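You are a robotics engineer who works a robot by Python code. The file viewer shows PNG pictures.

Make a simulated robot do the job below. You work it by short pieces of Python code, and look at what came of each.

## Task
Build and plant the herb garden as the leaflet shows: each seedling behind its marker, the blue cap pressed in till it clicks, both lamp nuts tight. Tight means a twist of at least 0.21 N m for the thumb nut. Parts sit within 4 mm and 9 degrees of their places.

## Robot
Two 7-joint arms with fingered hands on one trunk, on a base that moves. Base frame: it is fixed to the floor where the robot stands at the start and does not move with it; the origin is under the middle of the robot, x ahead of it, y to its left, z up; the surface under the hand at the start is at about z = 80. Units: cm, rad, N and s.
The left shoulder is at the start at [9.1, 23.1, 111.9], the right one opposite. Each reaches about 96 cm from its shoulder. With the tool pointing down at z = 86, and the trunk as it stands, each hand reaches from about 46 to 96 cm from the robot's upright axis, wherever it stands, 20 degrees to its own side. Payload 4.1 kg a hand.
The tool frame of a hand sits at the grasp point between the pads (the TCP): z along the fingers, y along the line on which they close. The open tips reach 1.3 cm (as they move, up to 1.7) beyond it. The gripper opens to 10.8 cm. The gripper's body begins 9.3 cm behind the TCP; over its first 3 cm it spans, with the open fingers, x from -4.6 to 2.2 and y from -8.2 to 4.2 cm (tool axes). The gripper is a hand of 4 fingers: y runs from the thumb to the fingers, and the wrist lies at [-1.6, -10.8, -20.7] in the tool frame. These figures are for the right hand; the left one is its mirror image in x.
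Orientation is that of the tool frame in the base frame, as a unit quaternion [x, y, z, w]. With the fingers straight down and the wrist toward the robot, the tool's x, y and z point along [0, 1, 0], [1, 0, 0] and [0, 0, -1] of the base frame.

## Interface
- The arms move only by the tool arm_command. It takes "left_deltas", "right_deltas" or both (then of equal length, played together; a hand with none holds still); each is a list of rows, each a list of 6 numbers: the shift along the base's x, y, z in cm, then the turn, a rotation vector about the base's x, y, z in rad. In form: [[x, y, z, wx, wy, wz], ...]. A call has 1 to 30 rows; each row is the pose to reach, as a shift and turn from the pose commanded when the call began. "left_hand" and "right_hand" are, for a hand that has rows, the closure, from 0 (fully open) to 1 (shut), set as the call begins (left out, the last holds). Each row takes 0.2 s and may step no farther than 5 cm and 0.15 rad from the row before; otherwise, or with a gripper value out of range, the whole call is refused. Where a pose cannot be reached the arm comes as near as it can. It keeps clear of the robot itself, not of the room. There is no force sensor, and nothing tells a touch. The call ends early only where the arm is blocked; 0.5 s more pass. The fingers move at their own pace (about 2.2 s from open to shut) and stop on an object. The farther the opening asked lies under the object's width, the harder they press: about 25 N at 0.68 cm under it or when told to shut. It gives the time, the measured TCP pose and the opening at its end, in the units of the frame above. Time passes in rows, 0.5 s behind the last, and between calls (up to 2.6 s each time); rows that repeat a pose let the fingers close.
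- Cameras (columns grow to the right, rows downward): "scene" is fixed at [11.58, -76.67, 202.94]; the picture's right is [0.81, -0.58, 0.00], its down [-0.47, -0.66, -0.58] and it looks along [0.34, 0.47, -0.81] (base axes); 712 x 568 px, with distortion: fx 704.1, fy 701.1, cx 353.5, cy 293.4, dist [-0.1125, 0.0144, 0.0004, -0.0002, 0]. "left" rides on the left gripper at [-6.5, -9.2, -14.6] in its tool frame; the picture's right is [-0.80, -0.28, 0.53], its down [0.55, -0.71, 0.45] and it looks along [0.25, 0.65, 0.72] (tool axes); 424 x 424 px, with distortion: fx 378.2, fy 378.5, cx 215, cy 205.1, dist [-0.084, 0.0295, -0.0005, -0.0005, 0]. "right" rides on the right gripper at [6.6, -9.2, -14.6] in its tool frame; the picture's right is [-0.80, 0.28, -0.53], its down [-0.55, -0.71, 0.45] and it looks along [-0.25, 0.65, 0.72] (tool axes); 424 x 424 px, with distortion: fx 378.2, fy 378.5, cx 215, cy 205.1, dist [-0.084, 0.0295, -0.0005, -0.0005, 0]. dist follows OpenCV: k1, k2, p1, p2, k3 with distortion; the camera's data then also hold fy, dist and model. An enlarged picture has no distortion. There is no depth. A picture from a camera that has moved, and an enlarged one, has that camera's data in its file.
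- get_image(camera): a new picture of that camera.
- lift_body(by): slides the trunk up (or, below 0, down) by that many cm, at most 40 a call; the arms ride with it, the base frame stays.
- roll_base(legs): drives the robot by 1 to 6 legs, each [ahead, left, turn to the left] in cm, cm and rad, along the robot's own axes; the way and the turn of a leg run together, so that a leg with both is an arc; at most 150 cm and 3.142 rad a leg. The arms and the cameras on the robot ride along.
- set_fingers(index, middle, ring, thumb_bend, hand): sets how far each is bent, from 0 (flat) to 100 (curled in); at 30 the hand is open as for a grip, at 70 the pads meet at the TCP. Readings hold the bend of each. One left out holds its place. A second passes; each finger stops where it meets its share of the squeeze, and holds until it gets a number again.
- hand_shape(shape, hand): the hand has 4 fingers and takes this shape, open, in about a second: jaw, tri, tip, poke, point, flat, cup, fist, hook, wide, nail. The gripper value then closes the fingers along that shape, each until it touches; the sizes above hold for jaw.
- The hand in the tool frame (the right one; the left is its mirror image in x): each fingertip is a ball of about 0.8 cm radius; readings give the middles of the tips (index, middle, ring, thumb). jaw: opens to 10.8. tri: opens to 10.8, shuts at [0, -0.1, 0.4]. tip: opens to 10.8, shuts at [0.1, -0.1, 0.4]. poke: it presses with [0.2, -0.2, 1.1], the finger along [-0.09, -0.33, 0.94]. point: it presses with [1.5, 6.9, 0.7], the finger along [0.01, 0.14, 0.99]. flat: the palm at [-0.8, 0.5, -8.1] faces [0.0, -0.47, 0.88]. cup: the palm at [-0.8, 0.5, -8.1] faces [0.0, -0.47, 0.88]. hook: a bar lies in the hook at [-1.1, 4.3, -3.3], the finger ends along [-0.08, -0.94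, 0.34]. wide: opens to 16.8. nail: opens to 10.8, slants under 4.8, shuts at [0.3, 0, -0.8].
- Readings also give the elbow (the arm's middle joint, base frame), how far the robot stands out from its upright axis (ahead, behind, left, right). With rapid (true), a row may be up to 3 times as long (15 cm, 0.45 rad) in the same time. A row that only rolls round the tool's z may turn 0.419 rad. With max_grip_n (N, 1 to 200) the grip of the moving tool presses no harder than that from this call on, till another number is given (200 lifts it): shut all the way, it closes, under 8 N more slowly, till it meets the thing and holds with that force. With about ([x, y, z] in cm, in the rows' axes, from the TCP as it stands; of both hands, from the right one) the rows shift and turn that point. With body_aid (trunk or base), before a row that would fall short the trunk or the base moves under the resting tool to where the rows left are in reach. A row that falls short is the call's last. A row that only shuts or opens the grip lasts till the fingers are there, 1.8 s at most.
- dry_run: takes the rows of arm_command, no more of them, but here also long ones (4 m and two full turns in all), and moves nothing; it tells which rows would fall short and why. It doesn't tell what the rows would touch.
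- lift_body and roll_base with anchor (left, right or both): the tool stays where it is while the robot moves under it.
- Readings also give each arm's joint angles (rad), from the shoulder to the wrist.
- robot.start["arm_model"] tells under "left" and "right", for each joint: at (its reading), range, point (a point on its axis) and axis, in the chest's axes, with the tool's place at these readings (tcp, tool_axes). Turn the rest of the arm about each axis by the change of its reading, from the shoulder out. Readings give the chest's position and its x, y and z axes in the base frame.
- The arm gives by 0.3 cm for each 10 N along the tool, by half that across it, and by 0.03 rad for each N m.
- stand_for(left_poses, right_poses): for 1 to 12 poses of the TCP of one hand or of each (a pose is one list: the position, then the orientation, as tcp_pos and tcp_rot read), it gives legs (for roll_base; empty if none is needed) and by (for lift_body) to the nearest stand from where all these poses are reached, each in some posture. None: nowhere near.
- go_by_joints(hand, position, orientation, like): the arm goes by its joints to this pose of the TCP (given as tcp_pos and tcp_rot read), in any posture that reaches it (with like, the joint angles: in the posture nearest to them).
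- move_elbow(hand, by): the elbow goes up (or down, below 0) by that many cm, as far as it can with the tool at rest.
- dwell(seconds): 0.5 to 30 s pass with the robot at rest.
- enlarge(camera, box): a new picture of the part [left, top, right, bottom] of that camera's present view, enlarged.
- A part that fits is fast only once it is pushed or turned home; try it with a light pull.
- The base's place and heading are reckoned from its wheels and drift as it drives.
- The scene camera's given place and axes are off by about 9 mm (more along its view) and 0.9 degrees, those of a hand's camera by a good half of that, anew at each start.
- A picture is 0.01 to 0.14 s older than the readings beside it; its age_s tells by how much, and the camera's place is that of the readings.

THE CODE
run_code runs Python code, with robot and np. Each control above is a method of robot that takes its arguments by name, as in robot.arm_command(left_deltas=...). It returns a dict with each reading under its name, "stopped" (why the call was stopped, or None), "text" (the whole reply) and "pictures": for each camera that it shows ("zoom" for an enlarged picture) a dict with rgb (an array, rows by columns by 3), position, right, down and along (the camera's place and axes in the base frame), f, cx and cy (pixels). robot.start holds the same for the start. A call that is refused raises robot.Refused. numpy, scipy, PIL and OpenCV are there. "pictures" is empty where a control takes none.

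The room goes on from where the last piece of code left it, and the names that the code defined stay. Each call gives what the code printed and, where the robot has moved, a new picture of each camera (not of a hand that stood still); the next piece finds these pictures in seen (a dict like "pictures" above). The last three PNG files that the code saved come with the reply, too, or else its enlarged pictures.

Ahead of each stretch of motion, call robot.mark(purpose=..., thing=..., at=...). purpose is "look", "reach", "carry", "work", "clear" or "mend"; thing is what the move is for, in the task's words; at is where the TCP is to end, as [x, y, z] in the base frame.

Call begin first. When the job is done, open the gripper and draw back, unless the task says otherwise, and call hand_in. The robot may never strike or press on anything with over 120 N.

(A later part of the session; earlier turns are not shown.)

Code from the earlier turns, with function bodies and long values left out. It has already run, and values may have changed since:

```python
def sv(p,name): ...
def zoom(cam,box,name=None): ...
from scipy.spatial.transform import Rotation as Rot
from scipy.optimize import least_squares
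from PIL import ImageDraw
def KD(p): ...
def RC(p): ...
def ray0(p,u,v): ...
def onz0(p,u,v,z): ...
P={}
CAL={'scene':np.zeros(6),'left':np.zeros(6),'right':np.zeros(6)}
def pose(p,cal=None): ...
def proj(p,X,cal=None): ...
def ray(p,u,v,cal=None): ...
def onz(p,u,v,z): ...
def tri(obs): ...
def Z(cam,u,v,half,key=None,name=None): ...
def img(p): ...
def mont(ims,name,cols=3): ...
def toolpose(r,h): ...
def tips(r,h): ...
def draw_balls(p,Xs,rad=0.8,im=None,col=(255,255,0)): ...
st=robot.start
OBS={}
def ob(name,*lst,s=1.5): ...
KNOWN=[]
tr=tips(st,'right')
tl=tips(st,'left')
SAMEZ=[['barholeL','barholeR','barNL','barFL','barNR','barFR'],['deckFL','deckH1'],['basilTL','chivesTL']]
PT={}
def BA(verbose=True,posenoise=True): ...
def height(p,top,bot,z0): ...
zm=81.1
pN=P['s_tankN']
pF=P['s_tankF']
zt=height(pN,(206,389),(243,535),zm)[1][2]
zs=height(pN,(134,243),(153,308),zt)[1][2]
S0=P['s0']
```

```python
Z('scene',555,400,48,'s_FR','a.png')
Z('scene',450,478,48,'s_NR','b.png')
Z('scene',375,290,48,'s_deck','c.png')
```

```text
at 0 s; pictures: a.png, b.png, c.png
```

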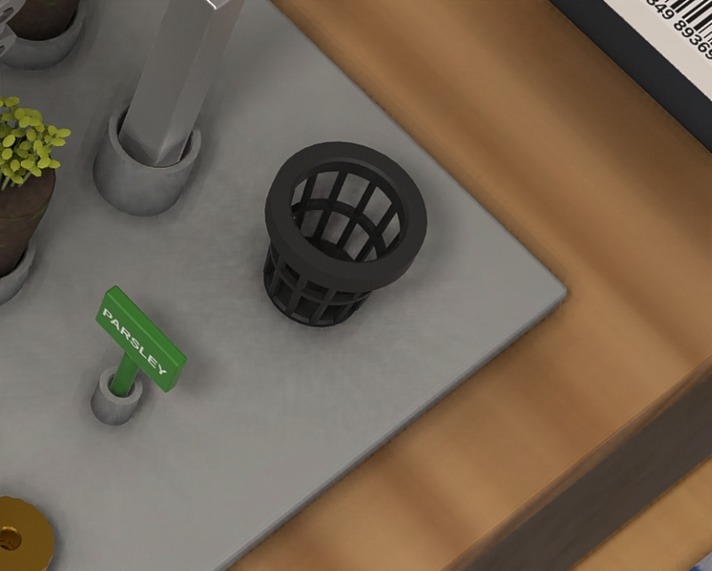

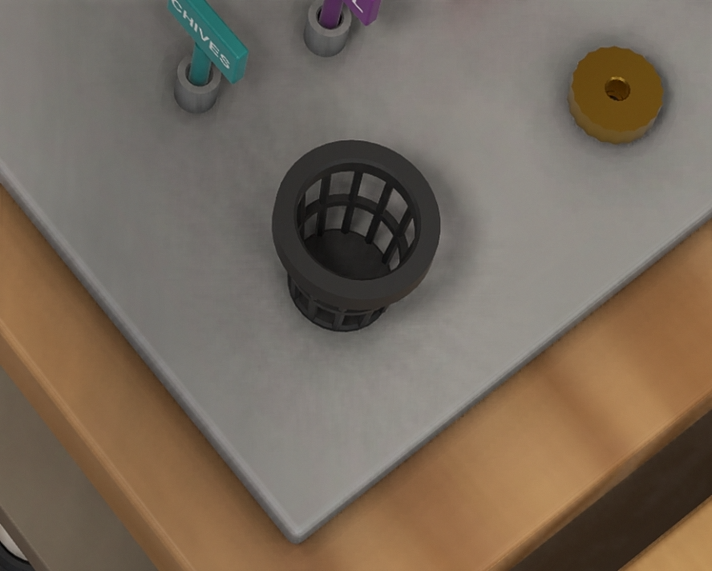

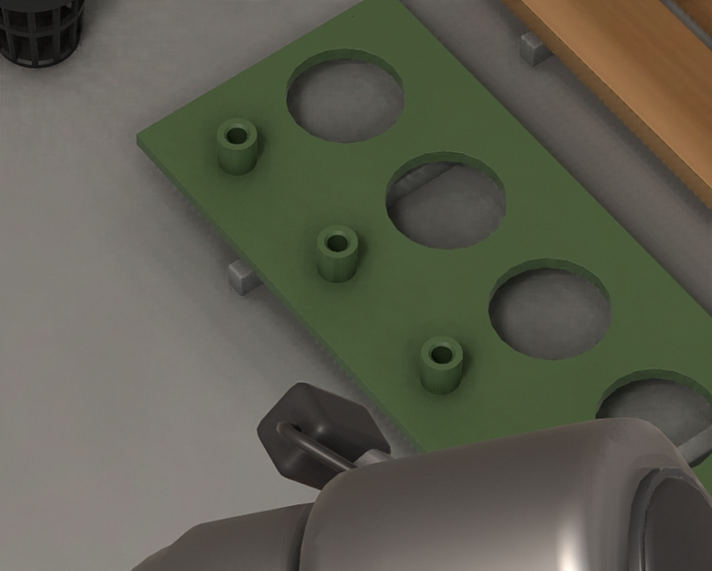

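```python
PAR={}; PRI={}; MOBS=[]; 
def par(**k):
    for n,v in k.items():
        if isinstance(v,tuple): PAR[n]=float(v[0]); PRI[n]=v
        else: PAR[n]=float(v); PRI[n]=(v,5.0)
def F(q,name,x,y,z):
    a=q[name+'_a']; c,s=np.cos(a),np.sin(a)
    return np.array([q[name+'_x']+c*x-s*y,q[name+'_y']+s*x+c*y,z])
def mo(lab,fn,*lst,s=1.5):
    for p,u,v in lst: MOBS.append((lab,fn,p,u,v,s))
par(zm=81.1,t0_x=60.5,t0_y=27.6,t0_a=-np.pi/2,TL=34.3,TW=9.9,TH=7.1,TB=3.1,TS=2.4,TT=3.0,HS=31.2,
    b0_x=77,b0_y=-13.5,b0_a=0.025,BZ=2.5,BL=34.4,BW=4,d0_x=66,d0_y=-13.5,d0_a=0.025,DZ=2.2,DL=27.6,DW=11.4,
    DHx=1.5,DHy=10.5,DP=5.6,DSx=-3.5,DSh=1.6,PH=5.5)
def tk(n,sx,sy,top=1,inner=0): return lambda q:F(q,n,sx*q['TW']/2,sy*(q['TL']/2-inner*q['TB']),q['zm']+top*q['TH'])
def tw(n,e,sx,sy,top=1): return lambda q:F(q,n,sx*q['TS']/2,e*q['HS']/2+sy*q['TS']/2,q['zm']+q['TH']+top*q['TT'])
N='s_tankN';Fa='s_tankF'
mo('t',tk('t0',-1,-1),(N,48,197),s=2.5);mo('t',tk('t0',-1,-1,1,1),(N,138,154),s=2.5);mo('t',tk('t0',1,-1),(N,206,389),s=2.5);mo('t',tk('t0',1,-1,1,1),(N,295,342),s=2.5)
mo('t',tk('t0',1,-1,0),(N,243,537),s=2.5);mo('t',tk('t0',1,-1,0,1),(N,329,492),s=2.5)
mo('t',tk('t0',-1,1,1,1),(Fa,245,103),s=2.5);mo('t',tk('t0',-1,1),(Fa,323,64),s=2.5);mo('t',tk('t0',1,1),(Fa,493,232),s=2.5);mo('t',tk('t0',1,1,1,1),(Fa,414,270),s=2.5)
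for e,p,uvs in [(-1,N,[(98,197),(167,165),(208,210),(134,243)]),(1,Fa,[(310,96),(372,63),(417,104),(355,133)])]:
    for (sx,sy),uv in zip([(-1,-1),(-1,1),(1,1),(1,-1)],uvs): mo('tw',tw('t0',e,sx,sy),(p,*uv),s=2)
mo('tw',tw('t0',-1,1,-1,0),(N,153,308),s=2.5);mo('tw',tw('t0',1,1,-1,0),(Fa,358,199),s=2.5)
def br(n,sx,sy): return lambda q:F(q,n,sx*q['BW']/2,sy*q['BL']/2,q['zm']+q['BZ'])
def bh(n,sy): return lambda q:F(q,n,0,sy*q['HS']/2,q['zm']+q['BZ'])
for n,fn in dict(barholeL=bh('b0',1),barholeR=bh('b0',-1),barNL=br('b0',-1,1),barFL=br('b0',1,1),barNR=br('b0',-1,-1),barFR=br('b0',1,-1)).items():
    for p,u,v,s in OBS.pop(n): mo(n,fn,(p,u,v),s=s)
def dk(n,sx,sy): return lambda q:F(q,n,sx*q['DW']/2,sy*q['DL']/2,q['zm']+q['DZ'])
def dh(n,i): return lambda q:F(q,n,q['DHx'],q['DHy']-i*q['DP'],q['zm']+q['DZ'])
def ds(n,i): return lambda q:F(q,n,q['DSx'],q['DHy']-i*q['DP'],q['zm']+q['DZ']+q['DSh'])
for n,fn in dict(deckFL=dk('d0',1,1),deckH1=dh('d0',0)).items():
    for p,u,v,s in OBS.pop(n): mo(n,fn,(p,u,v),s=s)
mo('deckNL',dk('d0',-1,1),('s_deck',136,135))
mo('deckFR',dk('d0',1,-1),('r0_bar',141,330),('r0_deck',340,70),s=2)
for i,uv in enumerate([(346,95.5),(446.5,200),(550,308.5)]): mo('dh',dh('d0',i),('s_deck',*uv))
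for i,uv in enumerate([(237,134),(337.5,242),(441.5,353.5)]): mo('ds',ds('d0',i),('s_deck',*uv))
mo('ds',ds('d0',0),('s_barL',89.5,479))
par(p0_x=60.5,p0_y=7.2,p1_x=50,p1_y=-49.5,p2_x=75.3,p2_y=-48.7,p3_x=66,p3_y=-33)
def pot(i,top=1): return lambda q:np.array([q['p%d_x'%i],q['p%d_y'%i],q['zm']+top*q['PH']])
for p,u,v,s in OBS.pop('potL'): mo('potL',pot(0),(p,u,v),s=s)
mo('pot',pot(1),('s_NR',356.5,217.5),s=2);mo('pot',pot(2),('s_FR',346.5,210),s=2);mo('pot',pot(3),('r0_a',108,214),s=1.5)
SAMEZ=[['basilTL','chivesTL']]
def BA(verbose=True,thr=0.07):
    names=[n for n in OBS if len(OBS[n])>1]; pn=list(PAR); cams=['scene','left','right']
    o=18+len(pn)
    x0=np.concatenate([CAL[c] for c in cams]+[[PAR[n] for n in pn]]+[tri([o_[:3] for o_ in OBS[n]])[0] for n in names])
    base={}
    def fastpose(k,cal,cache):
        if k not in cache:
            pp=P[k]
            if k not in base: base[k]=RC(pp)+KD(pp)
            R,C,K,D=base[k]; x=cal[pp['cam']]
            if pp['cam'] not in cache: cache[pp['cam']]=Rot.from_rotvec(x[3:]).as_matrix()
            cache[k]=(R@cache[pp['cam']],C+R@x[:3],K,D)
        return cache[k]
    def pj(k,X,cal,cache):
        R,C,K,D=fastpose(k,cal,cache); Y=(X-C)@R; x=Y[0]/Y[2]; y=Y[1]/Y[2]; r2=x*x+y*y; kk=1+D[0]*r2+D[1]*r2*r2
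        return np.array([K[0,0]*(x*kk+2*D[2]*x*y+D[3]*(r2+2*x*x))+K[0,2],K[1,1]*(y*kk+D[2]*(r2+2*y*y)+2*D[3]*x*y)+K[1,2]]),K[0,0]/Y[2]
    def res(x,lab=None):
        cal={c:x[6*i:6*i+6] for i,c in enumerate(cams)}; q=dict(zip(pn,x[18:o])); X={n:x[o+3*i:o+3+3*i] for i,n in enumerate(names)}
        r=[]; cache={}
        r+=list(cal['scene']/np.array([.8,.8,1.3,.013,.013,.013]))
        for c in ('left','right'): r+=list(cal[c]/np.array([.45,.45,.6,.008,.008,.008]))
        r+=[(q[n]-PRI[n][0])/PRI[n][1] for n in pn]
        def add(n,p,Xw,u,v,s):
            uv,sc=pj(p,Xw,cal,cache); s2=np.hypot(s,0.0 if P[p]['cam']=='scene' else 0.03*sc); e=uv-(u,v); r.extend(e/s2)
            if lab is not None: lab.append((n,p,(u,v),(e/sc).round(3)))
        for n in names:
            for p,u,v,s in OBS[n]: add(n,p,X[n],u,v,s)
        for n,fn,p,u,v,s in MOBS: add(n,p,fn(q),u,v,s)
        for p,u,v,Xk,s in KNOWN: add('known',p,Xk,u,v,s*P[p]['f']/np.linalg.norm(Xk-P[p]['position']))
        for g in SAMEZ:
            zs=np.array([X[n][2] for n in g if n in X]); r+=list((zs-zs.mean())/0.03)
        return np.array(r)
    s=least_squares(res,x0,loss='soft_l1',f_scale=1.5,x_scale='jac',max_nfev=40)
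    for i,c in enumerate(cams): CAL[c]=s.x[6*i:6*i+6].copy()
    for i,n in enumerate(pn): PAR[n]=float(s.x[18+i])
    for i,n in enumerate(names): PT[n]=s.x[o+3*i:o+3+3*i].copy()
    cov=np.linalg.inv(s.jac.T@s.jac); sd=np.sqrt(np.diag(cov))
    print('cost',round(s.cost,1),len(s.fun)-len(s.x))
    for i,c in enumerate(cams): print(c,CAL[c][:3],np.degrees(CAL[c][3:]),'sd',sd[6*i:6*i+3],np.degrees(sd[6*i+3:6*i+6]))
    lab=[]; res(s.x,lab)
    if verbose:
        print(', '.join('%s=%.3f(%.2f)'%(n,PAR[n],sd[18+i]) for i,n in enumerate(pn)))
        for i,n in enumerate(names): print(n,PT[n],sd[o+3*i:o+3+3*i])
    for l in lab:
        if np.abs(l[3]).max()>thr: print(l)
BA()
```

```text
cost 16.3 138
scene [0.327 0.324 1.804] [-0.655 -0.778 -0.018] sd [0.505 0.446 0.302] [0.209 0.241 0.106]
left [-0.777  0.182  0.52 ] [-0.048 -0.325 -0.163] sd [0.155 0.131 0.335] [0.279 0.311 0.315]
right [-0.195 -0.297  0.68 ] [ 0.341  0.234 -0.122] sd [0.154 0.125 0.171] [0.262 0.333 0.276]
zm=81.289(0.52), t0_x=60.358(0.23), t0_y=27.461(0.44), t0_a=-1.555(0.00), TL=34.363(0.18), TW=9.849(0.09), TH=7.091(0.11), TB=3.135(0.06), TS=2.409(0.04), TT=2.905(0.05), HS=31.260(0.14), b0_x=77.064(0.26), b0_y=-13.516(0.16), b0_a=0.027(0.00), BZ=2.394(0.38), BL=34.360(0.16), BW=3.932(0.07), d0_x=66.057(0.22), d0_y=-13.767(0.16), d0_a=0.026(0.00), DZ=2.093(0.37), DL=27.770(0.14), DW=11.245(0.09), DHx=1.407(0.04), DHy=10.808(0.07), DP=5.818(0.03), DSx=-3.411(0.06), DSh=1.518(0.08), PH=5.243(0.48), p0_x=60.568(0.23), p0_y=7.189(0.27), p1_x=49.984(0.18), p1_y=-49.161(0.14), p2_x=75.102(0.31), p2_y=-48.446(0.16), p3_x=65.100(0.29), p3_y=-32.557(0.10)
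cap [69.284  6.321 82.955] [0.267 0.263 0.457]
leafBR [ 85.658 -23.746  80.199] [0.448 0.222 0.59 ]
leafframeBR [ 85.697 -22.932  81.201] [0.402 0.206 0.534]
nutR [ 60.603 -49.666  82.467] [0.149 0.133 0.26 ]
floatTop [ 60.258 -42.498  89.74 ] [0.132 0.093 0.218]
studR [ 73.315 -42.185  95.975] [0.178 0.093 0.205]
basilTL [ 54.9   -41.1    86.963] [0.132 0.098 0.251]
chivesTL [ 50.378 -40.21   86.963] [0.123 0.098 0.252]
('tw', 's_tankN', (134, 243), array([0.074, 0.057]))
('tw', 's_tankF', (310, 96), array([ 0.075, -0.089]))
('tw', 's_tankF', (358, 199), array([0.009, 0.076]))
('barNL', 's_barL', (256, 233), array([ 0.018, -0.072]))
('known', 's_lhand', (534, 295), array([0.031, 0.084]))
('known', 's_rhand', (546, 194), array([0.042, 0.074]))
('known', 's_rhand', (137, 386), array([ 0.033, -0.185]))
at 0 s; pictures: none, as the robot has not moved
```

```python
import time
R0=np.array([[0,1,0],[1,0,0],[0,0,-1.]]).T
def Ryaw(deg,tilt=0,roll=0):
    # tilt: about the tool's own x (deg), roll: about the tool's own y (deg)
    return Rot.from_euler('z',deg,degrees=True).as_matrix()@R0@Rot.from_euler('XY',[tilt,roll],degrees=True).as_matrix()
ST={'r':st}
def cur(h): return toolpose(ST['r'],h)
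def delta(h,pos,R,frm=None):
    Rc,tc=cur(h) if frm is None else frm
    return list(map(float,np.r_[np.asarray(pos,float)-tc,Rot.from_matrix(R@Rc.T).as_rotvec()]))
def dry(h,poses):
    r=robot.dry_run(**{h+'_deltas':[delta(h,p,R) for p,R in poses]}); return r['text']
print(dry('left',[([59.6,27.5,100],Ryaw(-90)),([59.6,27.5,86.5],Ryaw(-90)),([59.6,27.5,100],Ryaw(-90)),([51,-10,100],Ryaw(0)),([51,-10,86.5],Ryaw(0)),([51,-10,95],Ryaw(0)),([66,-14,90],Ryaw(0)),([66,-14,83],Ryaw(0)),([47.6,0,94],Ryaw(0)),([51,6,104],Ryaw(0))]))
print(dry('right',[([60.2,-42.5,89],Ryaw(0)),([60.2,-42.5,100],Ryaw(0)),([48.5,-22,100],Ryaw(0)),([48.5,-22,89],Ryaw(0)),([47.6,0,94],Ryaw(0)),([75,-48.5,86],Ryaw(0)),([50,-49,86],Ryaw(0)),([51,-26,104],Ryaw(0))]))
```

```text
left hand would fall short: row 1, 2, 3, 4 (row 1: joint 7 at its end (1 is at the shoulder); short by 14.9 cm and 0.82 rad; another posture of the arm reaches the last pose; with body_aid the robot looks for a place from which the rows are in reach)
left fingertips at the last pose, as now bent (base frame): [[56.8, 5.2, 103.7], [56.9, 7.1, 103.7], [56.9, 8.9, 104.1], [44.6, 6.8, 103.8]]
right hand would fall short: row 3, 4, 5, 6 (row 3: joint 4, 6 at its end (1 is at the shoulder); short by 6.0 cm and 0.0 rad; another posture of the arm reaches the last pose; with body_aid the robot looks for a place from which the rows are in reach)
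right fingertips at the last pose, as now bent (base frame): [[57.0, -25.0, 103.9], [57.1, -26.9, 103.9], [57.1, -28.7, 104.3], [44.8, -26.6, 104.0]]
at 0 s; pictures: scene
```

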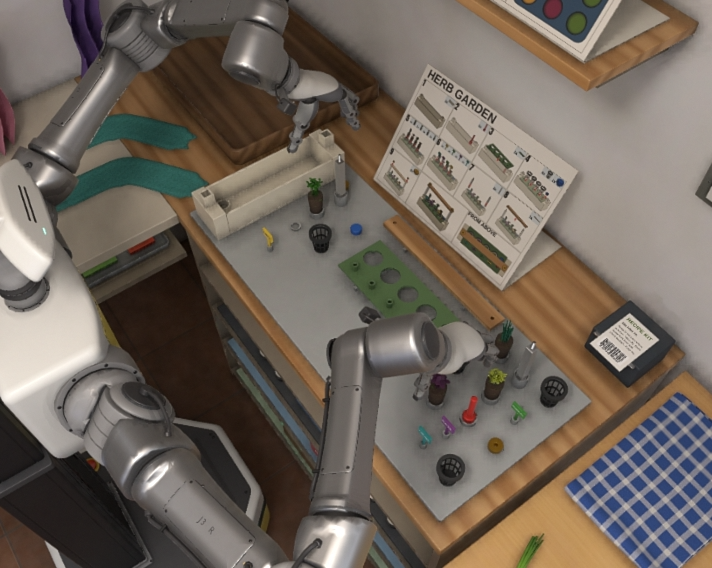

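```python
AM=st['arm_model']
def rotm(a,t):
    x,y,z=a; c,s=np.cos(t),np.sin(t); C=1-c
    return np.array([[c+x*x*C,x*y*C-z*s,x*z*C+y*s],[y*x*C+z*s,c+y*y*C,y*z*C-x*s],[z*x*C-y*s,z*y*C+x*s,c+z*z*C]])
ARM={}
for h in ('left','right'):
    m=AM[h]; ax=np.array(m['axis']); ax/=np.linalg.norm(ax,axis=1)[:,None]
    u,s_,vt=np.linalg.svd(np.array(m['tool_axes']).T)
    ARM[h]=dict(q0=np.array(m['at']),ax=ax,pt=np.array(m['point']),tcp=np.array(m['tcp']),R=u@vt,lo=np.array(m['range'])[:,0],hi=np.array(m['range'])[:,1])
def fk(h,q):
    m=ARM[h]; R=np.eye(3); t=np.zeros(3); A=[];Pp=[]
    for i in range(7):
        A.append(R@m['ax'][i]); Pp.append(R@m['pt'][i]+t)
        Ri=rotm(m['ax'][i],q[i]-m['q0'][i]); t=t+R@(m['pt'][i]-Ri@m['pt'][i]); R=R@Ri
    return R@m['tcp']+t,R@m['R'],np.array(A),np.array(Pp)
def ik(h,pos,R,q,chest,it=60,center=0.0):
    m=ARM[h]; q=np.array(q,float); pos=np.asarray(pos)-chest
    for k in range(it):
        p,Rc,A,Pp=fk(h,q); e=np.r_[pos-p,30*Rot.from_matrix(R@Rc.T).as_rotvec()]
        J=np.r_[np.cross(A,p-Pp).T,30*A.T]
        mid=(m['lo']+m['hi'])/2; hw=(m['hi']-m['lo'])/2; n=(q-mid)/hw
        w=1/(1+30*np.abs(n)**12); Jw=J*w
        Ji=w[:,None]*(J.T@np.linalg.inv(Jw@J.T+0.5*np.eye(6)))
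        dq=Ji@e
        if center and k<it-8: dq+=(np.eye(7)-np.linalg.pinv(J)@J)@(-center*n**7/hw)
        dq*=min(1,0.25/max(np.abs(dq).max(),1e-9))
        q=np.clip(q+dq,m['lo'],m['hi'])
        if not center and np.linalg.norm(e)<0.01: break
    p,Rc,A,Pp=fk(h,q); e=np.r_[pos-p,30*Rot.from_matrix(R@Rc.T).as_rotvec()]
    return q,np.linalg.norm(e),np.minimum(q-m['lo'],m['hi']-q),Pp+chest
ch0=np.array(st['chest position'])
for h in ('left','right'):
    p,R,A,Pp=fk(h,ARM[h]['q0']); print(h,np.linalg.norm(Pp[3]-Pp[1]),np.linalg.norm(Pp[5]-Pp[3]),R.T@(Pp[5]-p),R.T@A[6])
qL=np.array(st['left_joint angles']); qR=np.array(st['right_joint angles'])
qLf=qL.copy(); qLf[4]+=np.pi; qLf[5]*=-1; qLf[6]+=np.pi
print(fk('left',qLf)[0],fk('left',qL)[0])
tasks=[('left',[59.6,27.5,86.5],-90),('left',[59.6,27.5,102],-90),('left',[52,-10,100],0),('left',[52,-10,86.5],0),('left',[66,-14,83],0),('left',[48.6,0,94],0),('left',[52,6,104],0),('left',[52,6,104],-60),('left',[52,6,104],40),('left',[77,18,82],0),('left',[77,-13.5,83],0),('left',[51.3,13.5,86],0),
('right',[60.2,-42.5,89],0),('right',[49.5,-22,100],0),('right',[49.5,-22,89],0),('right',[48.6,0,94],0),('right',[48.6,-11,98],0),('right',[75,-48.5,86],0),('right',[73,-42,108],0),('right',[50,-49,86],0),('right',[52,-26,112],0),('right',[52,-26,104],60),('right',[52,-26,104],-40)]
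cfgs=[(0,0),(0,10),(0,20),(-8,0),(-8,10),(-8,20),(-14,5),(-14,15)]
print(cfgs)
for h,pos,yaw in tasks:
    out=[]
    for dx,dz in cfgs:
        q,e,mg,Pp=ik(h,pos,Ryaw(yaw),qLf if h=='left' else qR,ch0+[dx,0,dz],center=0.5)
        out.append('%5.2f j%d'%(mg.min(),mg.argmin()+1) if e<0.3 else ' X%4.1f  '%e)
    print('%-5s %-22s %4d'%(h,pos,yaw),' | '.join(out))
```

```text
left 38.415926384769115 33.20713628122726 [  1.615 -10.818 -20.692] [ 0.    -0.602 -0.799]
right 38.41332060626887 34.38495892101661 [ -1.615 -10.822 -20.694] [0.    0.602 0.799]
[69.149 10.178 14.248] [59.95   4.145  7.264]
[(0, 0), (0, 10), (0, 20), (-8, 0), (-8, 10), (-8, 20), (-14, 5), (-14, 15)]
left  [59.6, 27.5, 86.5]      -90  0.69 j6 |  0.77 j4 |  0.87 j6 |  0.62 j6 |  0.69 j6 |  0.76 j6 |  0.58 j6 |  0.64 j6
left  [59.6, 27.5, 102]       -90  0.54 j6 |  0.64 j6 |  0.73 j6 |  0.49 j6 |  0.58 j6 |  0.65 j6 |  0.46 j6 |  0.55 j6
left  [52, -10, 100]            0  0.37 j4 |  0.36 j4 |  0.43 j4 |  0.59 j4 |  0.58 j4 |  0.58 j6 |  0.65 j6 |  0.63 j6
left  [52, -10, 86.5]           0  0.38 j4 |  0.48 j4 |  0.47 j6 |  0.60 j4 |  0.57 j6 |  0.60 j6 |  0.63 j6 |  0.66 j6
left  [66, -14, 83]             0  0.64 j6 |  0.60 j2 |  0.49 j2 |  0.59 j2 |  0.50 j2 |  0.35 j2 |  0.40 j2 |  X 0.6  
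left  [48.6, 0, 94]             0  0.06 j4 |  0.10 j4 |  0.25 j4 |  0.28 j4 |  0.32 j4 |  0.46 j4 |  0.48 j4 |  0.56 j4
left  [52, 6, 104]              0  0.10 j4 |  0.06 j4 |  0.11 j4 |  0.34 j4 |  0.30 j4 |  0.35 j4 |  0.51 j4 |  0.51 j4
left  [52, 6, 104]            -60  0.23 j4 |  0.17 j4 |  0.20 j4 |  0.49 j4 |  0.44 j4 |  0.46 j4 |  0.68 j4 |  0.66 j4
left  [52, 6, 104]             40  0.25 j4 |  0.19 j4 |  0.22 j4 |  0.48 j4 |  0.43 j4 |  0.46 j4 |  0.54 j6 |  0.52 j6
left  [77, 18, 82]              0  0.81 j6 |  0.93 j6 |  0.98 j2 |  0.91 j6 |  0.92 j2 |  0.66 j4 |  0.47 j4 |  X 3.2  
left  [77, -13.5, 83]           0  0.55 j2 |  0.45 j2 |  0.24 j2 |  X 1.5   |  X 3.4   |  X 6.2   |  X 8.2   |  X10.4  
left  [51.3, 13.5, 86]          0  0.00 j4 |  0.13 j4 |  0.34 j4 |  0.24 j4 |  0.36 j4 |  0.55 j4 |  0.49 j4 |  0.63 j4
right [60.2, -42.5, 89]         0  0.39 j4 |  0.47 j4 |  0.62 j4 |  0.66 j4 |  0.72 j4 |  0.87 j4 |  0.91 j4 |  1.02 j4
right [49.5, -22, 100]          0  X 3.8   |  X 3.7   |  0.00 j4 |  0.14 j4 |  0.14 j4 |  0.23 j4 |  0.33 j4 |  0.37 j4
right [49.5, -22, 89]           0  X 3.3   |  0.01 j4 |  0.21 j4 |  0.14 j4 |  0.24 j4 |  0.41 j4 |  0.37 j4 |  0.50 j4
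right [48.6, 0, 94]             0  0.06 j4 |  0.11 j4 |  0.25 j4 |  0.28 j4 |  0.33 j4 |  0.46 j4 |  0.48 j4 |  0.57 j4
right [48.6, -11, 98]           0  X 3.9   |  X 2.8   |  0.05 j4 |  0.15 j4 |  0.16 j4 |  0.27 j4 |  0.34 j4 |  0.39 j4
right [75, -48.5, 86]           0  0.99 j6 |  1.13 j4 |  1.17 j4 |  0.98 j4 |  0.86 j4 |  0.44 j4 |  X 2.1   |  X 4.1  
right [73, -42, 108]            0  0.69 j6 |  0.79 j6 |  0.84 j4 |  0.70 j6 |  0.80 j6 |  0.92 j6 |  0.74 j4 |  0.85 j4
right [50, -49, 86]             0  0.26 j4 |  0.37 j4 |  0.55 j4 |  0.45 j4 |  0.54 j4 |  0.71 j4 |  0.67 j4 |  0.79 j4
right [52, -26, 112]            0  0.12 j4 |  0.00 j4 |  X 0.8   |  0.35 j4 |  0.24 j4 |  0.22 j4 |  0.49 j4 |  0.43 j4
right [52, -26, 104]           60  0.29 j4 |  0.22 j4 |  0.23 j4 |  0.55 j4 |  0.48 j4 |  0.49 j4 |  0.73 j4 |  0.70 j4
right [52, -26, 104]          -40  0.04 j4 |  X 0.9   |  0.03 j4 |  0.29 j4 |  0.24 j4 |  0.28 j4 |  0.46 j4 |  0.46 j4
at 0 s; pictures: none, as the robot has not moved
```

```python
zm=PAR['zm']
print('basil',onz(P['s_float'],104,183,zm),'cressS',onz(P['s_float'],427,153,zm),'chivesS',onz(P['s_barR'],425,505,zm),'nutL',onz(P['s_left'],520,78,zm+0.7))
tasks=[('left',[59.6,27.5,86.5],-90),('left',[51.5,-12,100],0),('left',[66,-14,83],0),('left',[48,-1,94],0),('left',[48,-19,94],0),('left',[51.5,3.6,104],0),('left',[51.5,3.6,104],-90),('left',[51.5,3.6,104],60),('left',[75.5,18,82],0),('left',[77,-13.5,83],0),('left',[51.3,13.5,86],0),
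('right',[77,-13.5,83],0),('right',[49,-24,100],0),('right',[49,-24,89],0),('right',[48,-1,94],0),('right',[48,-13,100],0),('right',[75,-48.5,86],0),('right',[73,-42,108],0),('right',[50,-49,86],0),('right',[51.5,-27.6,112],0),('right',[51.5,-27.6,104],90),('right',[51.5,-27.6,104],-60)]
cfgs=[(-7,0,0),(-7,-5,0),(-9,0,0),(-9,-5,0),(-9,-5,6),(-9,-8,0),(-11,-5,0),(-11,-5,-5)]
print(cfgs)
for h,pos,yaw in tasks:
    out=[]
    for c in cfgs:
        q,e,mg,Pp=ik(h,pos,Ryaw(yaw),qR,ch0+c,center=0.5)
        out.append('%5.2f j%d'%(mg.min(),mg.argmin()+1) if e<0.3 else ' X%4.1f  '%e)
    print('%-5s %-22s %4d'%(h,pos,yaw),' | '.join(out))
for h,pos,yaw in tasks[:3]:
    q,e,mg,Pp=ik(h,pos,Ryaw(yaw),qR,ch0+[-9,-5,0],center=0.5); print(q,Pp[3])
```

```text
basil [ 57.374 -36.443  81.289] cressS [ 66.6   -41.665  81.289] chivesS [ 74.241 -36.251  81.289] nutL [74.718 19.566 81.989]
[(-7, 0, 0), (-7, -5, 0), (-9, 0, 0), (-9, -5, 0), (-9, -5, 6), (-9, -8, 0), (-11, -5, 0), (-11, -5, -5)]
left  [59.6, 27.5, 86.5]      -90  0.64 j6 |  0.59 j6 |  0.62 j6 |  0.57 j6 |  0.62 j6 |  0.54 j6 |  0.55 j6 |  0.51 j6
left  [51.5, -12, 100]          0  0.60 j4 |  0.48 j4 |  0.64 j6 |  0.54 j4 |  0.53 j4 |  0.48 j4 |  0.61 j4 |  0.64 j4
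left  [66, -14, 83]             0  0.60 j2 |  0.65 j6 |  0.56 j2 |  0.68 j6 |  0.63 j2 |  0.68 j6 |  0.65 j2 |  0.68 j6
left  [48, -1, 94]              0  0.25 j4 |  0.17 j4 |  0.31 j4 |  0.23 j4 |  0.25 j4 |  0.19 j4 |  0.29 j4 |  0.30 j4
left  [48, -19, 94]             0  0.62 j6 |  0.53 j4 |  0.63 j6 |  0.59 j4 |  0.59 j6 |  0.51 j4 |  0.62 j6 |  0.64 j6
left  [51.5, 3.6, 104]          0  0.32 j4 |  0.26 j4 |  0.38 j4 |  0.33 j4 |  0.29 j4 |  0.30 j4 |  0.39 j4 |  0.44 j4
left  [51.5, 3.6, 104]        -90  0.67 j4 |  0.65 j4 |  0.69 j6 |  0.67 j6 |  0.67 j4 |  0.65 j6 |  0.65 j6 |  0.60 j6
left  [51.5, 3.6, 104]         60  0.47 j7 |  0.48 j7 |  0.49 j6 |  0.49 j6 |  0.41 j7 |  0.48 j6 |  0.48 j6 |  0.44 j6
left  [75.5, 18, 82]            0  0.85 j6 |  0.88 j6 |  0.88 j6 |  0.91 j6 |  1.00 j6 |  0.93 j6 |  0.94 j6 |  0.88 j6
left  [77, -13.5, 83]           0  X 0.9   |  0.48 j2 |  X 2.6   |  0.34 j4 |  X 1.1   |  0.48 j2 |  X 2.0   |  X 1.8  
left  [51.3, 13.5, 86]          0  0.21 j4 |  0.19 j4 |  0.28 j4 |  0.26 j4 |  0.32 j4 |  0.25 j4 |  0.32 j4 |  0.29 j4
right [77, -13.5, 83]           0  0.84 j6 |  0.83 j6 |  0.88 j6 |  0.82 j2 |  0.76 j2 |  0.76 j2 |  0.75 j2 |  0.79 j2
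right [49, -24, 100]            0  0.10 j4 |  0.10 j4 |  0.16 j4 |  0.16 j4 |  0.15 j4 |  0.17 j4 |  0.22 j4 |  0.26 j4
right [49, -24, 89]             0  0.10 j4 |  0.10 j4 |  0.16 j4 |  0.16 j4 |  0.21 j4 |  0.17 j4 |  0.23 j4 |  0.21 j4
right [48, -1, 94]              0  0.22 j4 |  0.30 j4 |  0.27 j4 |  0.36 j4 |  0.38 j4 |  0.42 j4 |  0.42 j4 |  0.43 j4
right [48, -13, 100]            0  0.09 j4 |  0.13 j4 |  0.15 j4 |  0.20 j4 |  0.18 j4 |  0.23 j4 |  0.26 j4 |  0.29 j4
right [75, -48.5, 86]           0  0.99 j6 |  0.97 j6 |  0.90 j4 |  0.98 j6 |  0.99 j4 |  0.96 j6 |  0.88 j4 |  0.90 j4
right [73, -42, 108]            0  0.70 j6 |  0.69 j6 |  0.70 j6 |  0.69 j6 |  0.74 j6 |  0.68 j6 |  0.70 j6 |  0.65 j6
right [50, -49, 86]             0  0.42 j4 |  0.34 j4 |  0.48 j4 |  0.39 j4 |  0.44 j4 |  0.35 j4 |  0.45 j4 |  0.44 j4
right [51.5, -27.6, 112]        0  0.31 j4 |  0.30 j4 |  0.38 j4 |  0.36 j4 |  0.28 j4 |  0.36 j4 |  0.42 j4 |  0.51 j4
right [51.5, -27.6, 104]       90  0.54 j6 |  0.58 j6 |  0.52 j6 |  0.57 j6 |  0.63 j6 |  0.59 j6 |  0.55 j6 |  0.50 j6
right [51.5, -27.6, 104]      -60  0.33 j4 |  0.35 j4 |  0.39 j4 |  0.42 j4 |  0.37 j4 |  0.44 j4 |  0.44 j6 |  0.41 j6
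[ 1.097  1.035 -0.843  1.312  1.981 -1.434 -1.122] [ 27.506  44.898 106.303]
[ 1.896  0.618 -1.561  1.971  1.219 -1.369  1.83 ] [ 35.307  23.117 126.263]
[ 1.365  0.286 -1.31   1.316  0.753 -1.326  1.39 ] [ 37.679  17.029 103.337]
at 0 s; pictures: none, as the robot has not moved
```

```python
from scipy.spatial.transform import Slerp
CMD={h:toolpose(st,h) for h in ('left','right')}
LOG=[]
def upd(r,tag=None,show=True):
    ST['r']=r; LOG.append({k:v for k,v in r.items() if k!='pictures'})
    if tag:
        for c,p in r.get('pictures',{}).items():
            if c in CAL: P[tag+'_'+c[0]]=dict(p,cam=c)
    if show:
        print('t',r['time'],'stopped',r['stopped'])
        for h in ('left','right'):
            R,t=toolpose(r,h); Rc,tc=CMD[h]
            print(' ',h,t,'yaw %.1f'%np.degrees(np.arctan2(R[1,1],R[0,1])),'err',t-tc,Rot.from_matrix(R@Rc.T).as_rotvec(),'open',r[h+'_opening'],r[h+'_bend'])
    return r
def sync(h): CMD[h]=cur(h)
def plan(h,wps,acc=1.3,frm=None):
    # wps: (pos,R,vmax cm/row on the leg that ends here,blend radius at this point)
    R_,p_=CMD[h] if frm is None else frm
    pts=[np.array(p_,float)]; Rs=[R_]; vs=[]; bl=[0]
    for w in wps:
        pts.append(np.array(w[0],float)); Rs.append(Rs[-1] if w[1] is None else w[1]); vs.append(w[2] if len(w)>2 else 4.0); bl.append(w[3] if len(w)>3 else 3.0)
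    n=len(vs); sl=Slerp(np.arange(n+1),Rot.from_matrix(np.array(Rs)))
    L=[max(np.linalg.norm(pts[i+1]-pts[i]),30*np.linalg.norm(Rot.from_matrix(Rs[i+1]@Rs[i].T).as_rotvec()),1e-6) for i in range(n)]
    def at(u):
        i=min(int(u),n-1); return pts[i]+(u-i)*(pts[i+1]-pts[i]),sl(min(u,n))
    S=[]; u0=0
    for i in range(n):
        if i<n-1: r=min(bl[i+1],0.49*L[i],0.49*L[i+1]); ua=i+1-r/L[i]; ub=i+1+r/L[i+1]
        else: ua=n
        for u in np.linspace(u0,ua,40): S.append(at(u)+(vs[i],))
        if i<n-1:
            (a,Ra),(b,Rb),(c,Rc)=at(ua),at(i+1),at(ub)
            ra=(Ra*Rb.inv()).as_rotvec(); rc=(Rc*Rb.inv()).as_rotvec()
            for t in np.linspace(0,1,20)[1:-1]:
                S.append(((1-t)**2*a+2*t*(1-t)*b+t*t*c,Rot.from_rotvec((1-t)**2*ra+t*t*rc)*Rb,max(vs[i],vs[i+1]) if r>1 else min(vs[i],vs[i+1])))
            u0=ub
    X=np.array([s[0] for s in S]); Q=Rot.concatenate([s[1] for s in S]); V=np.array([s[2] for s in S],float)
    ds=np.maximum(np.linalg.norm(np.diff(X,axis=0),axis=1),32*np.linalg.norm((Q[1:]*Q[:-1].inv()).as_rotvec(),axis=1))+1e-9
    V[0]=min(V[0],0.7); V[-1]=min(V[-1],0.4)
    for i in range(1,len(V)): V[i]=min(V[i],np.sqrt(V[i-1]**2+2*acc*ds[i-1]))
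    for i in range(len(V)-2,-1,-1): V[i]=min(V[i],np.sqrt(V[i+1]**2+2*acc*ds[i]))
    T=np.r_[0,np.cumsum(ds/((V[1:]+V[:-1])/2))]; N=max(1,int(np.ceil(T[-1]-1e-6)))
    ts=np.minimum(np.arange(1,N+1)*T[-1]/N,T[-1]); sq=Slerp(T,Q)
    return [(np.array([np.interp(t,T,X[:,k]) for k in range(3)]),sq(t).as_matrix()) for t in ts]
def run(left=None,right=None,lh=None,rh=None,tag=None,show=True,**kw):
    seq={h:list(s) for h,s in (('left',left),('right',right)) if s is not None}
    n=max(len(s) for s in seq.values())
    for h in seq: seq[h]+=[seq[h][-1]]*(n-len(seq[h]))
    for k in range(0,n,30):
        a=dict(kw)
        for h in seq: a[h+'_deltas']=[delta(h,p,R,CMD[h]) for p,R in seq[h][k:k+30]]
        if lh is not None and k==0: a['left_hand']=float(lh)
        if rh is not None and k==0: a['right_hand']=float(rh)
        r=robot.arm_command(**a)
        for h in seq: p,R=seq[h][k:k+30][-1]; CMD[h]=(R,p)
        upd(r,tag,show)
        if r['stopped'] or 'short' in r['text']:
            print(r['text'][:700]); break
    return r
def hold(h,n=1): return [(CMD[h][1].copy(),CMD[h][0].copy())]*n
def go(h,wps,g=None,tag=None,**kw):
    return run(**{h:plan(h,wps),h[0]+'h':g},tag=tag,**kw)
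def grip(h,g,n=1,tag=None,**kw):
    return run(**{h:hold(h,n),h[0]+'h':g},tag=tag,**kw)
def dryp(h,seq):
    for k in range(0,len(seq),30): 
        print(robot.dry_run(**{h+'_deltas':[delta(h,p,R,CMD[h]) for p,R in seq[k:k+30]]})['text'].split('\n')[0])
robot.mark(purpose='reach',thing='tank',at=[59.6,27.5,100])
r=robot.roll_base(legs=[[-9.5,-4.5,0]])
ST['r']=r; sync('left'); sync('right'); upd(r,'e1'); print(r['text'])
```

```text
t 1.8 stopped None
  left [ 51.49  -0.71 116.05] yaw 0.2 err [0. 0. 0.] [0. 0. 0.] open 10.75 [30.0, 30.0, 30.0, 30.0]
  right [ 44.91 -44.68 103.06] yaw 0.0 err [0. 0. 0.] [0. 0. 0.] open 10.75 [30.0, 30.0, 30.0, 30.0]
time: 1.8
left_tcp_pos: [51.49, -0.71, 116.05]
left_tcp_rot: [0.706, 0.708, 0.0, -0.002]
left_opening: 10.75
left_shape: jaw
left_bend: [30.0, 30.0, 30.0, 30.0]
left_fingertips: [[-0.89, 6.11, 0.38], [1.01, 6.2, 0.4], [2.85, 6.23, -0.03], [0.69, -6.16, 0.13]]
left_joint angles: [1.829, 0.829, -1.016, 1.557, -1.792, 1.7, -2.054]
left_elbow: [32.67, 31.75, 126.56]
right_tcp_pos: [44.91, -44.68, 103.06]
right_tcp_rot: [0.707, 0.707, -0.001, -0.002]
right_opening: 10.75
right_shape: jaw
right_bend: [30.0, 30.0, 30.0, 30.0]
right_fingertips: [[0.89, 6.09, 0.33], [-0.96, 6.21, 0.48], [-2.83, 6.29, -0.01], [-0.7, -6.09, 0.24]]
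right_joint angles: [0.778, 1.749, -0.511, 2.304, 1.381, -1.194, 0.944]
right_elbow: [5.37, -65.16, 118.54]
trunk travel left (down, up): [-60.0, 34.0]
robot x, y, heading: [-9.4, -4.63, 0.0]
stands out: [69.1, 28.9, 43.7, 68.6]
chest position: [-8.97, -4.75, 109.28]
chest axes: [[1.0, 0.0011, -0.0044], [-0.0011, 1.0, 0.0012], [0.0044, -0.0012, 1.0]]
at 2 s; pictures: scene, right, left
```

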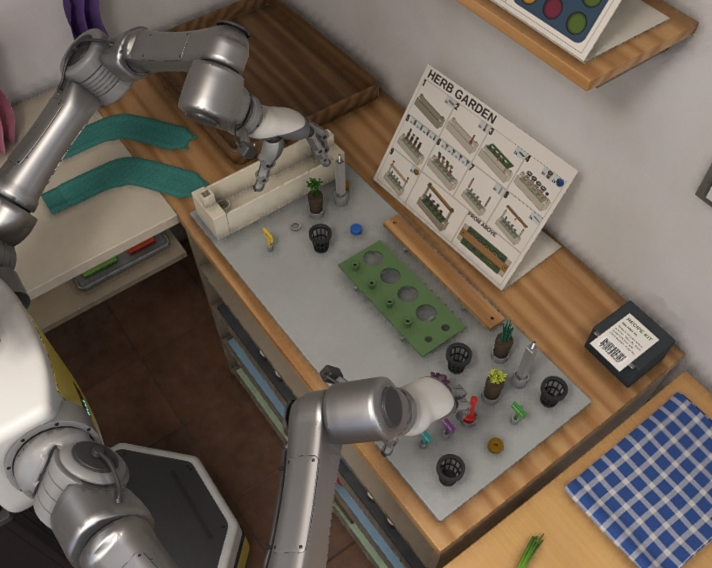

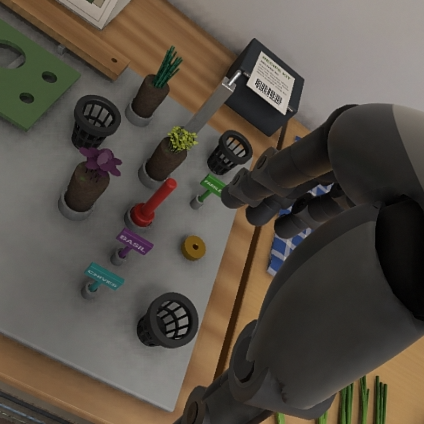

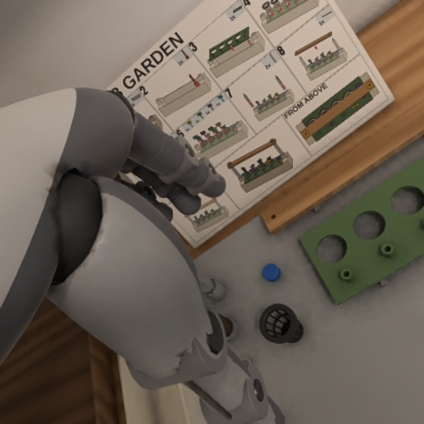

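```python
for k in P:
    if k[:2] in ('r0','l0'): P[k]['ep0']=True
Z('scene',432,325,48,'s_deckR','a.png')
Z('left',290,245,48,'l1_a');Z('left',372,250,52,'l1_b');Z('left',300,315,42,'l1_c')
Z('right',50,75,50,'r1_a');Z('right',170,215,48,'r1_b');Z('right',135,295,60,'r1_c')
mont([P['l1_a'],P['l1_b'],P['l1_c']],'b.png');mont([P['r1_a'],P['r1_b'],P['r1_c']],'c.png')
```

```text
at 2 s; pictures: a.png, b.png, c.png
```

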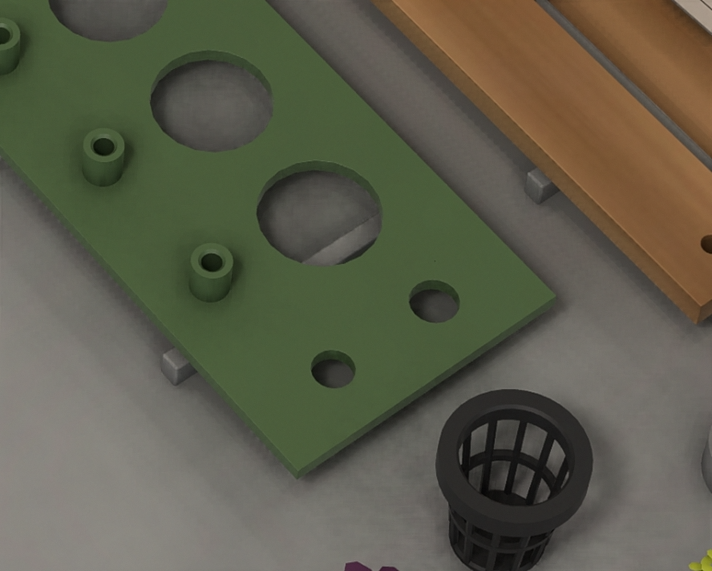

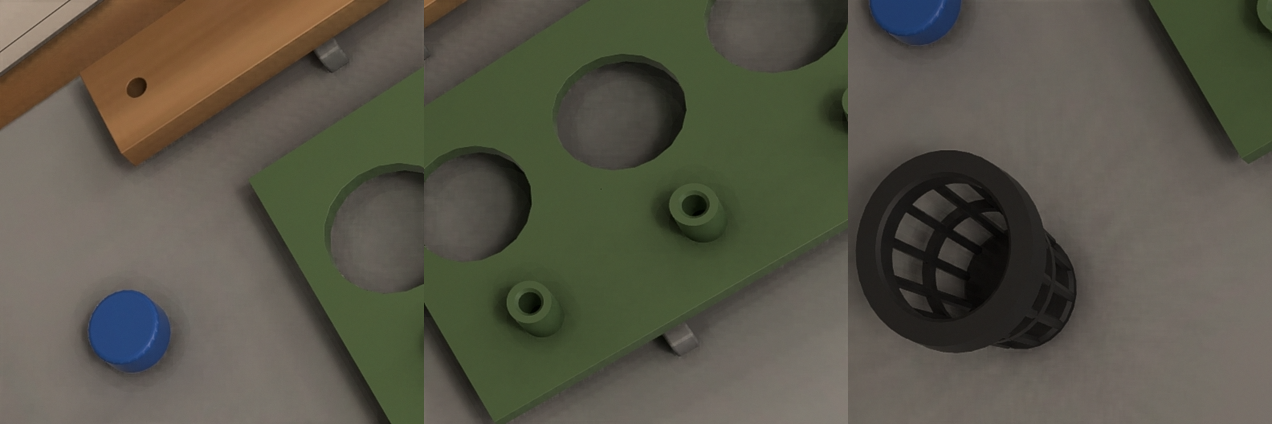

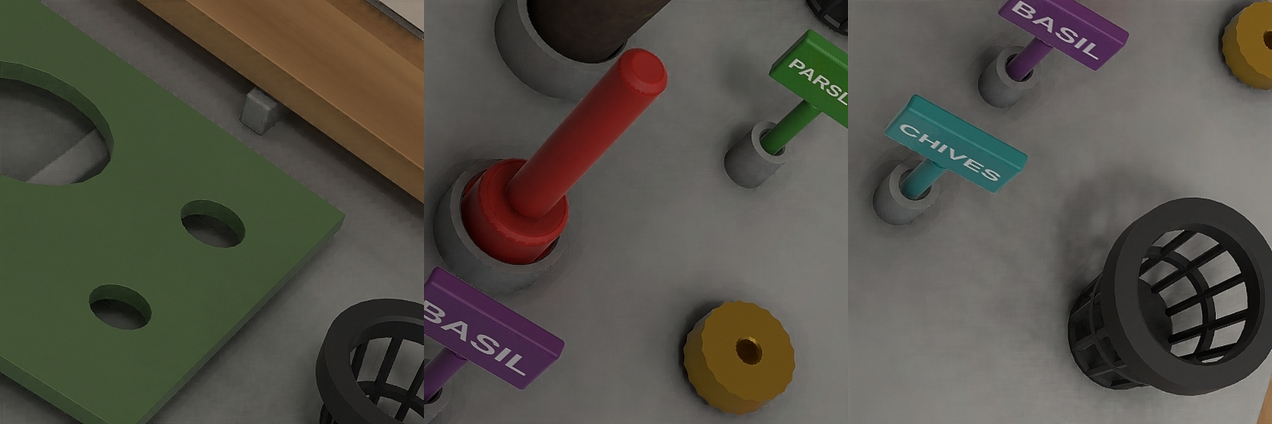

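```python
r=ST['r']; e1=r
Z('scene',292,160,48,'s1_lhand'); Z('scene',425,425,48,'s1_rhand')
mont([draw_balls(P['s1_lhand'],tips(r,'left')),draw_balls(P['s1_rhand'],tips(r,'right'))],'a.png')
for k,h in (('s1_lhand','left'),('s1_rhand','right')): print(k,proj(P[k],tips(r,h)))
Z('right',135,80,50,'r1_d');Z('right',215,120,55,'r1_e');Z('right',95,150,60,'r1_f')
mont([P['r1_d'],P['r1_e'],P['r1_f']],'b.png')
Z('scene',485,362,48,'s_seed','c.png')
```

```text
s1_lhand [[554.061 309.444]
 [520.876 271.445]
 [486.827 224.823]
 [166.096 449.412]]
s1_rhand [[469.245 129.166]
 [516.723 181.203]
 [567.075 224.799]
 [137.042 424.114]]
at 2 s; pictures: a.png, b.png, c.png
```

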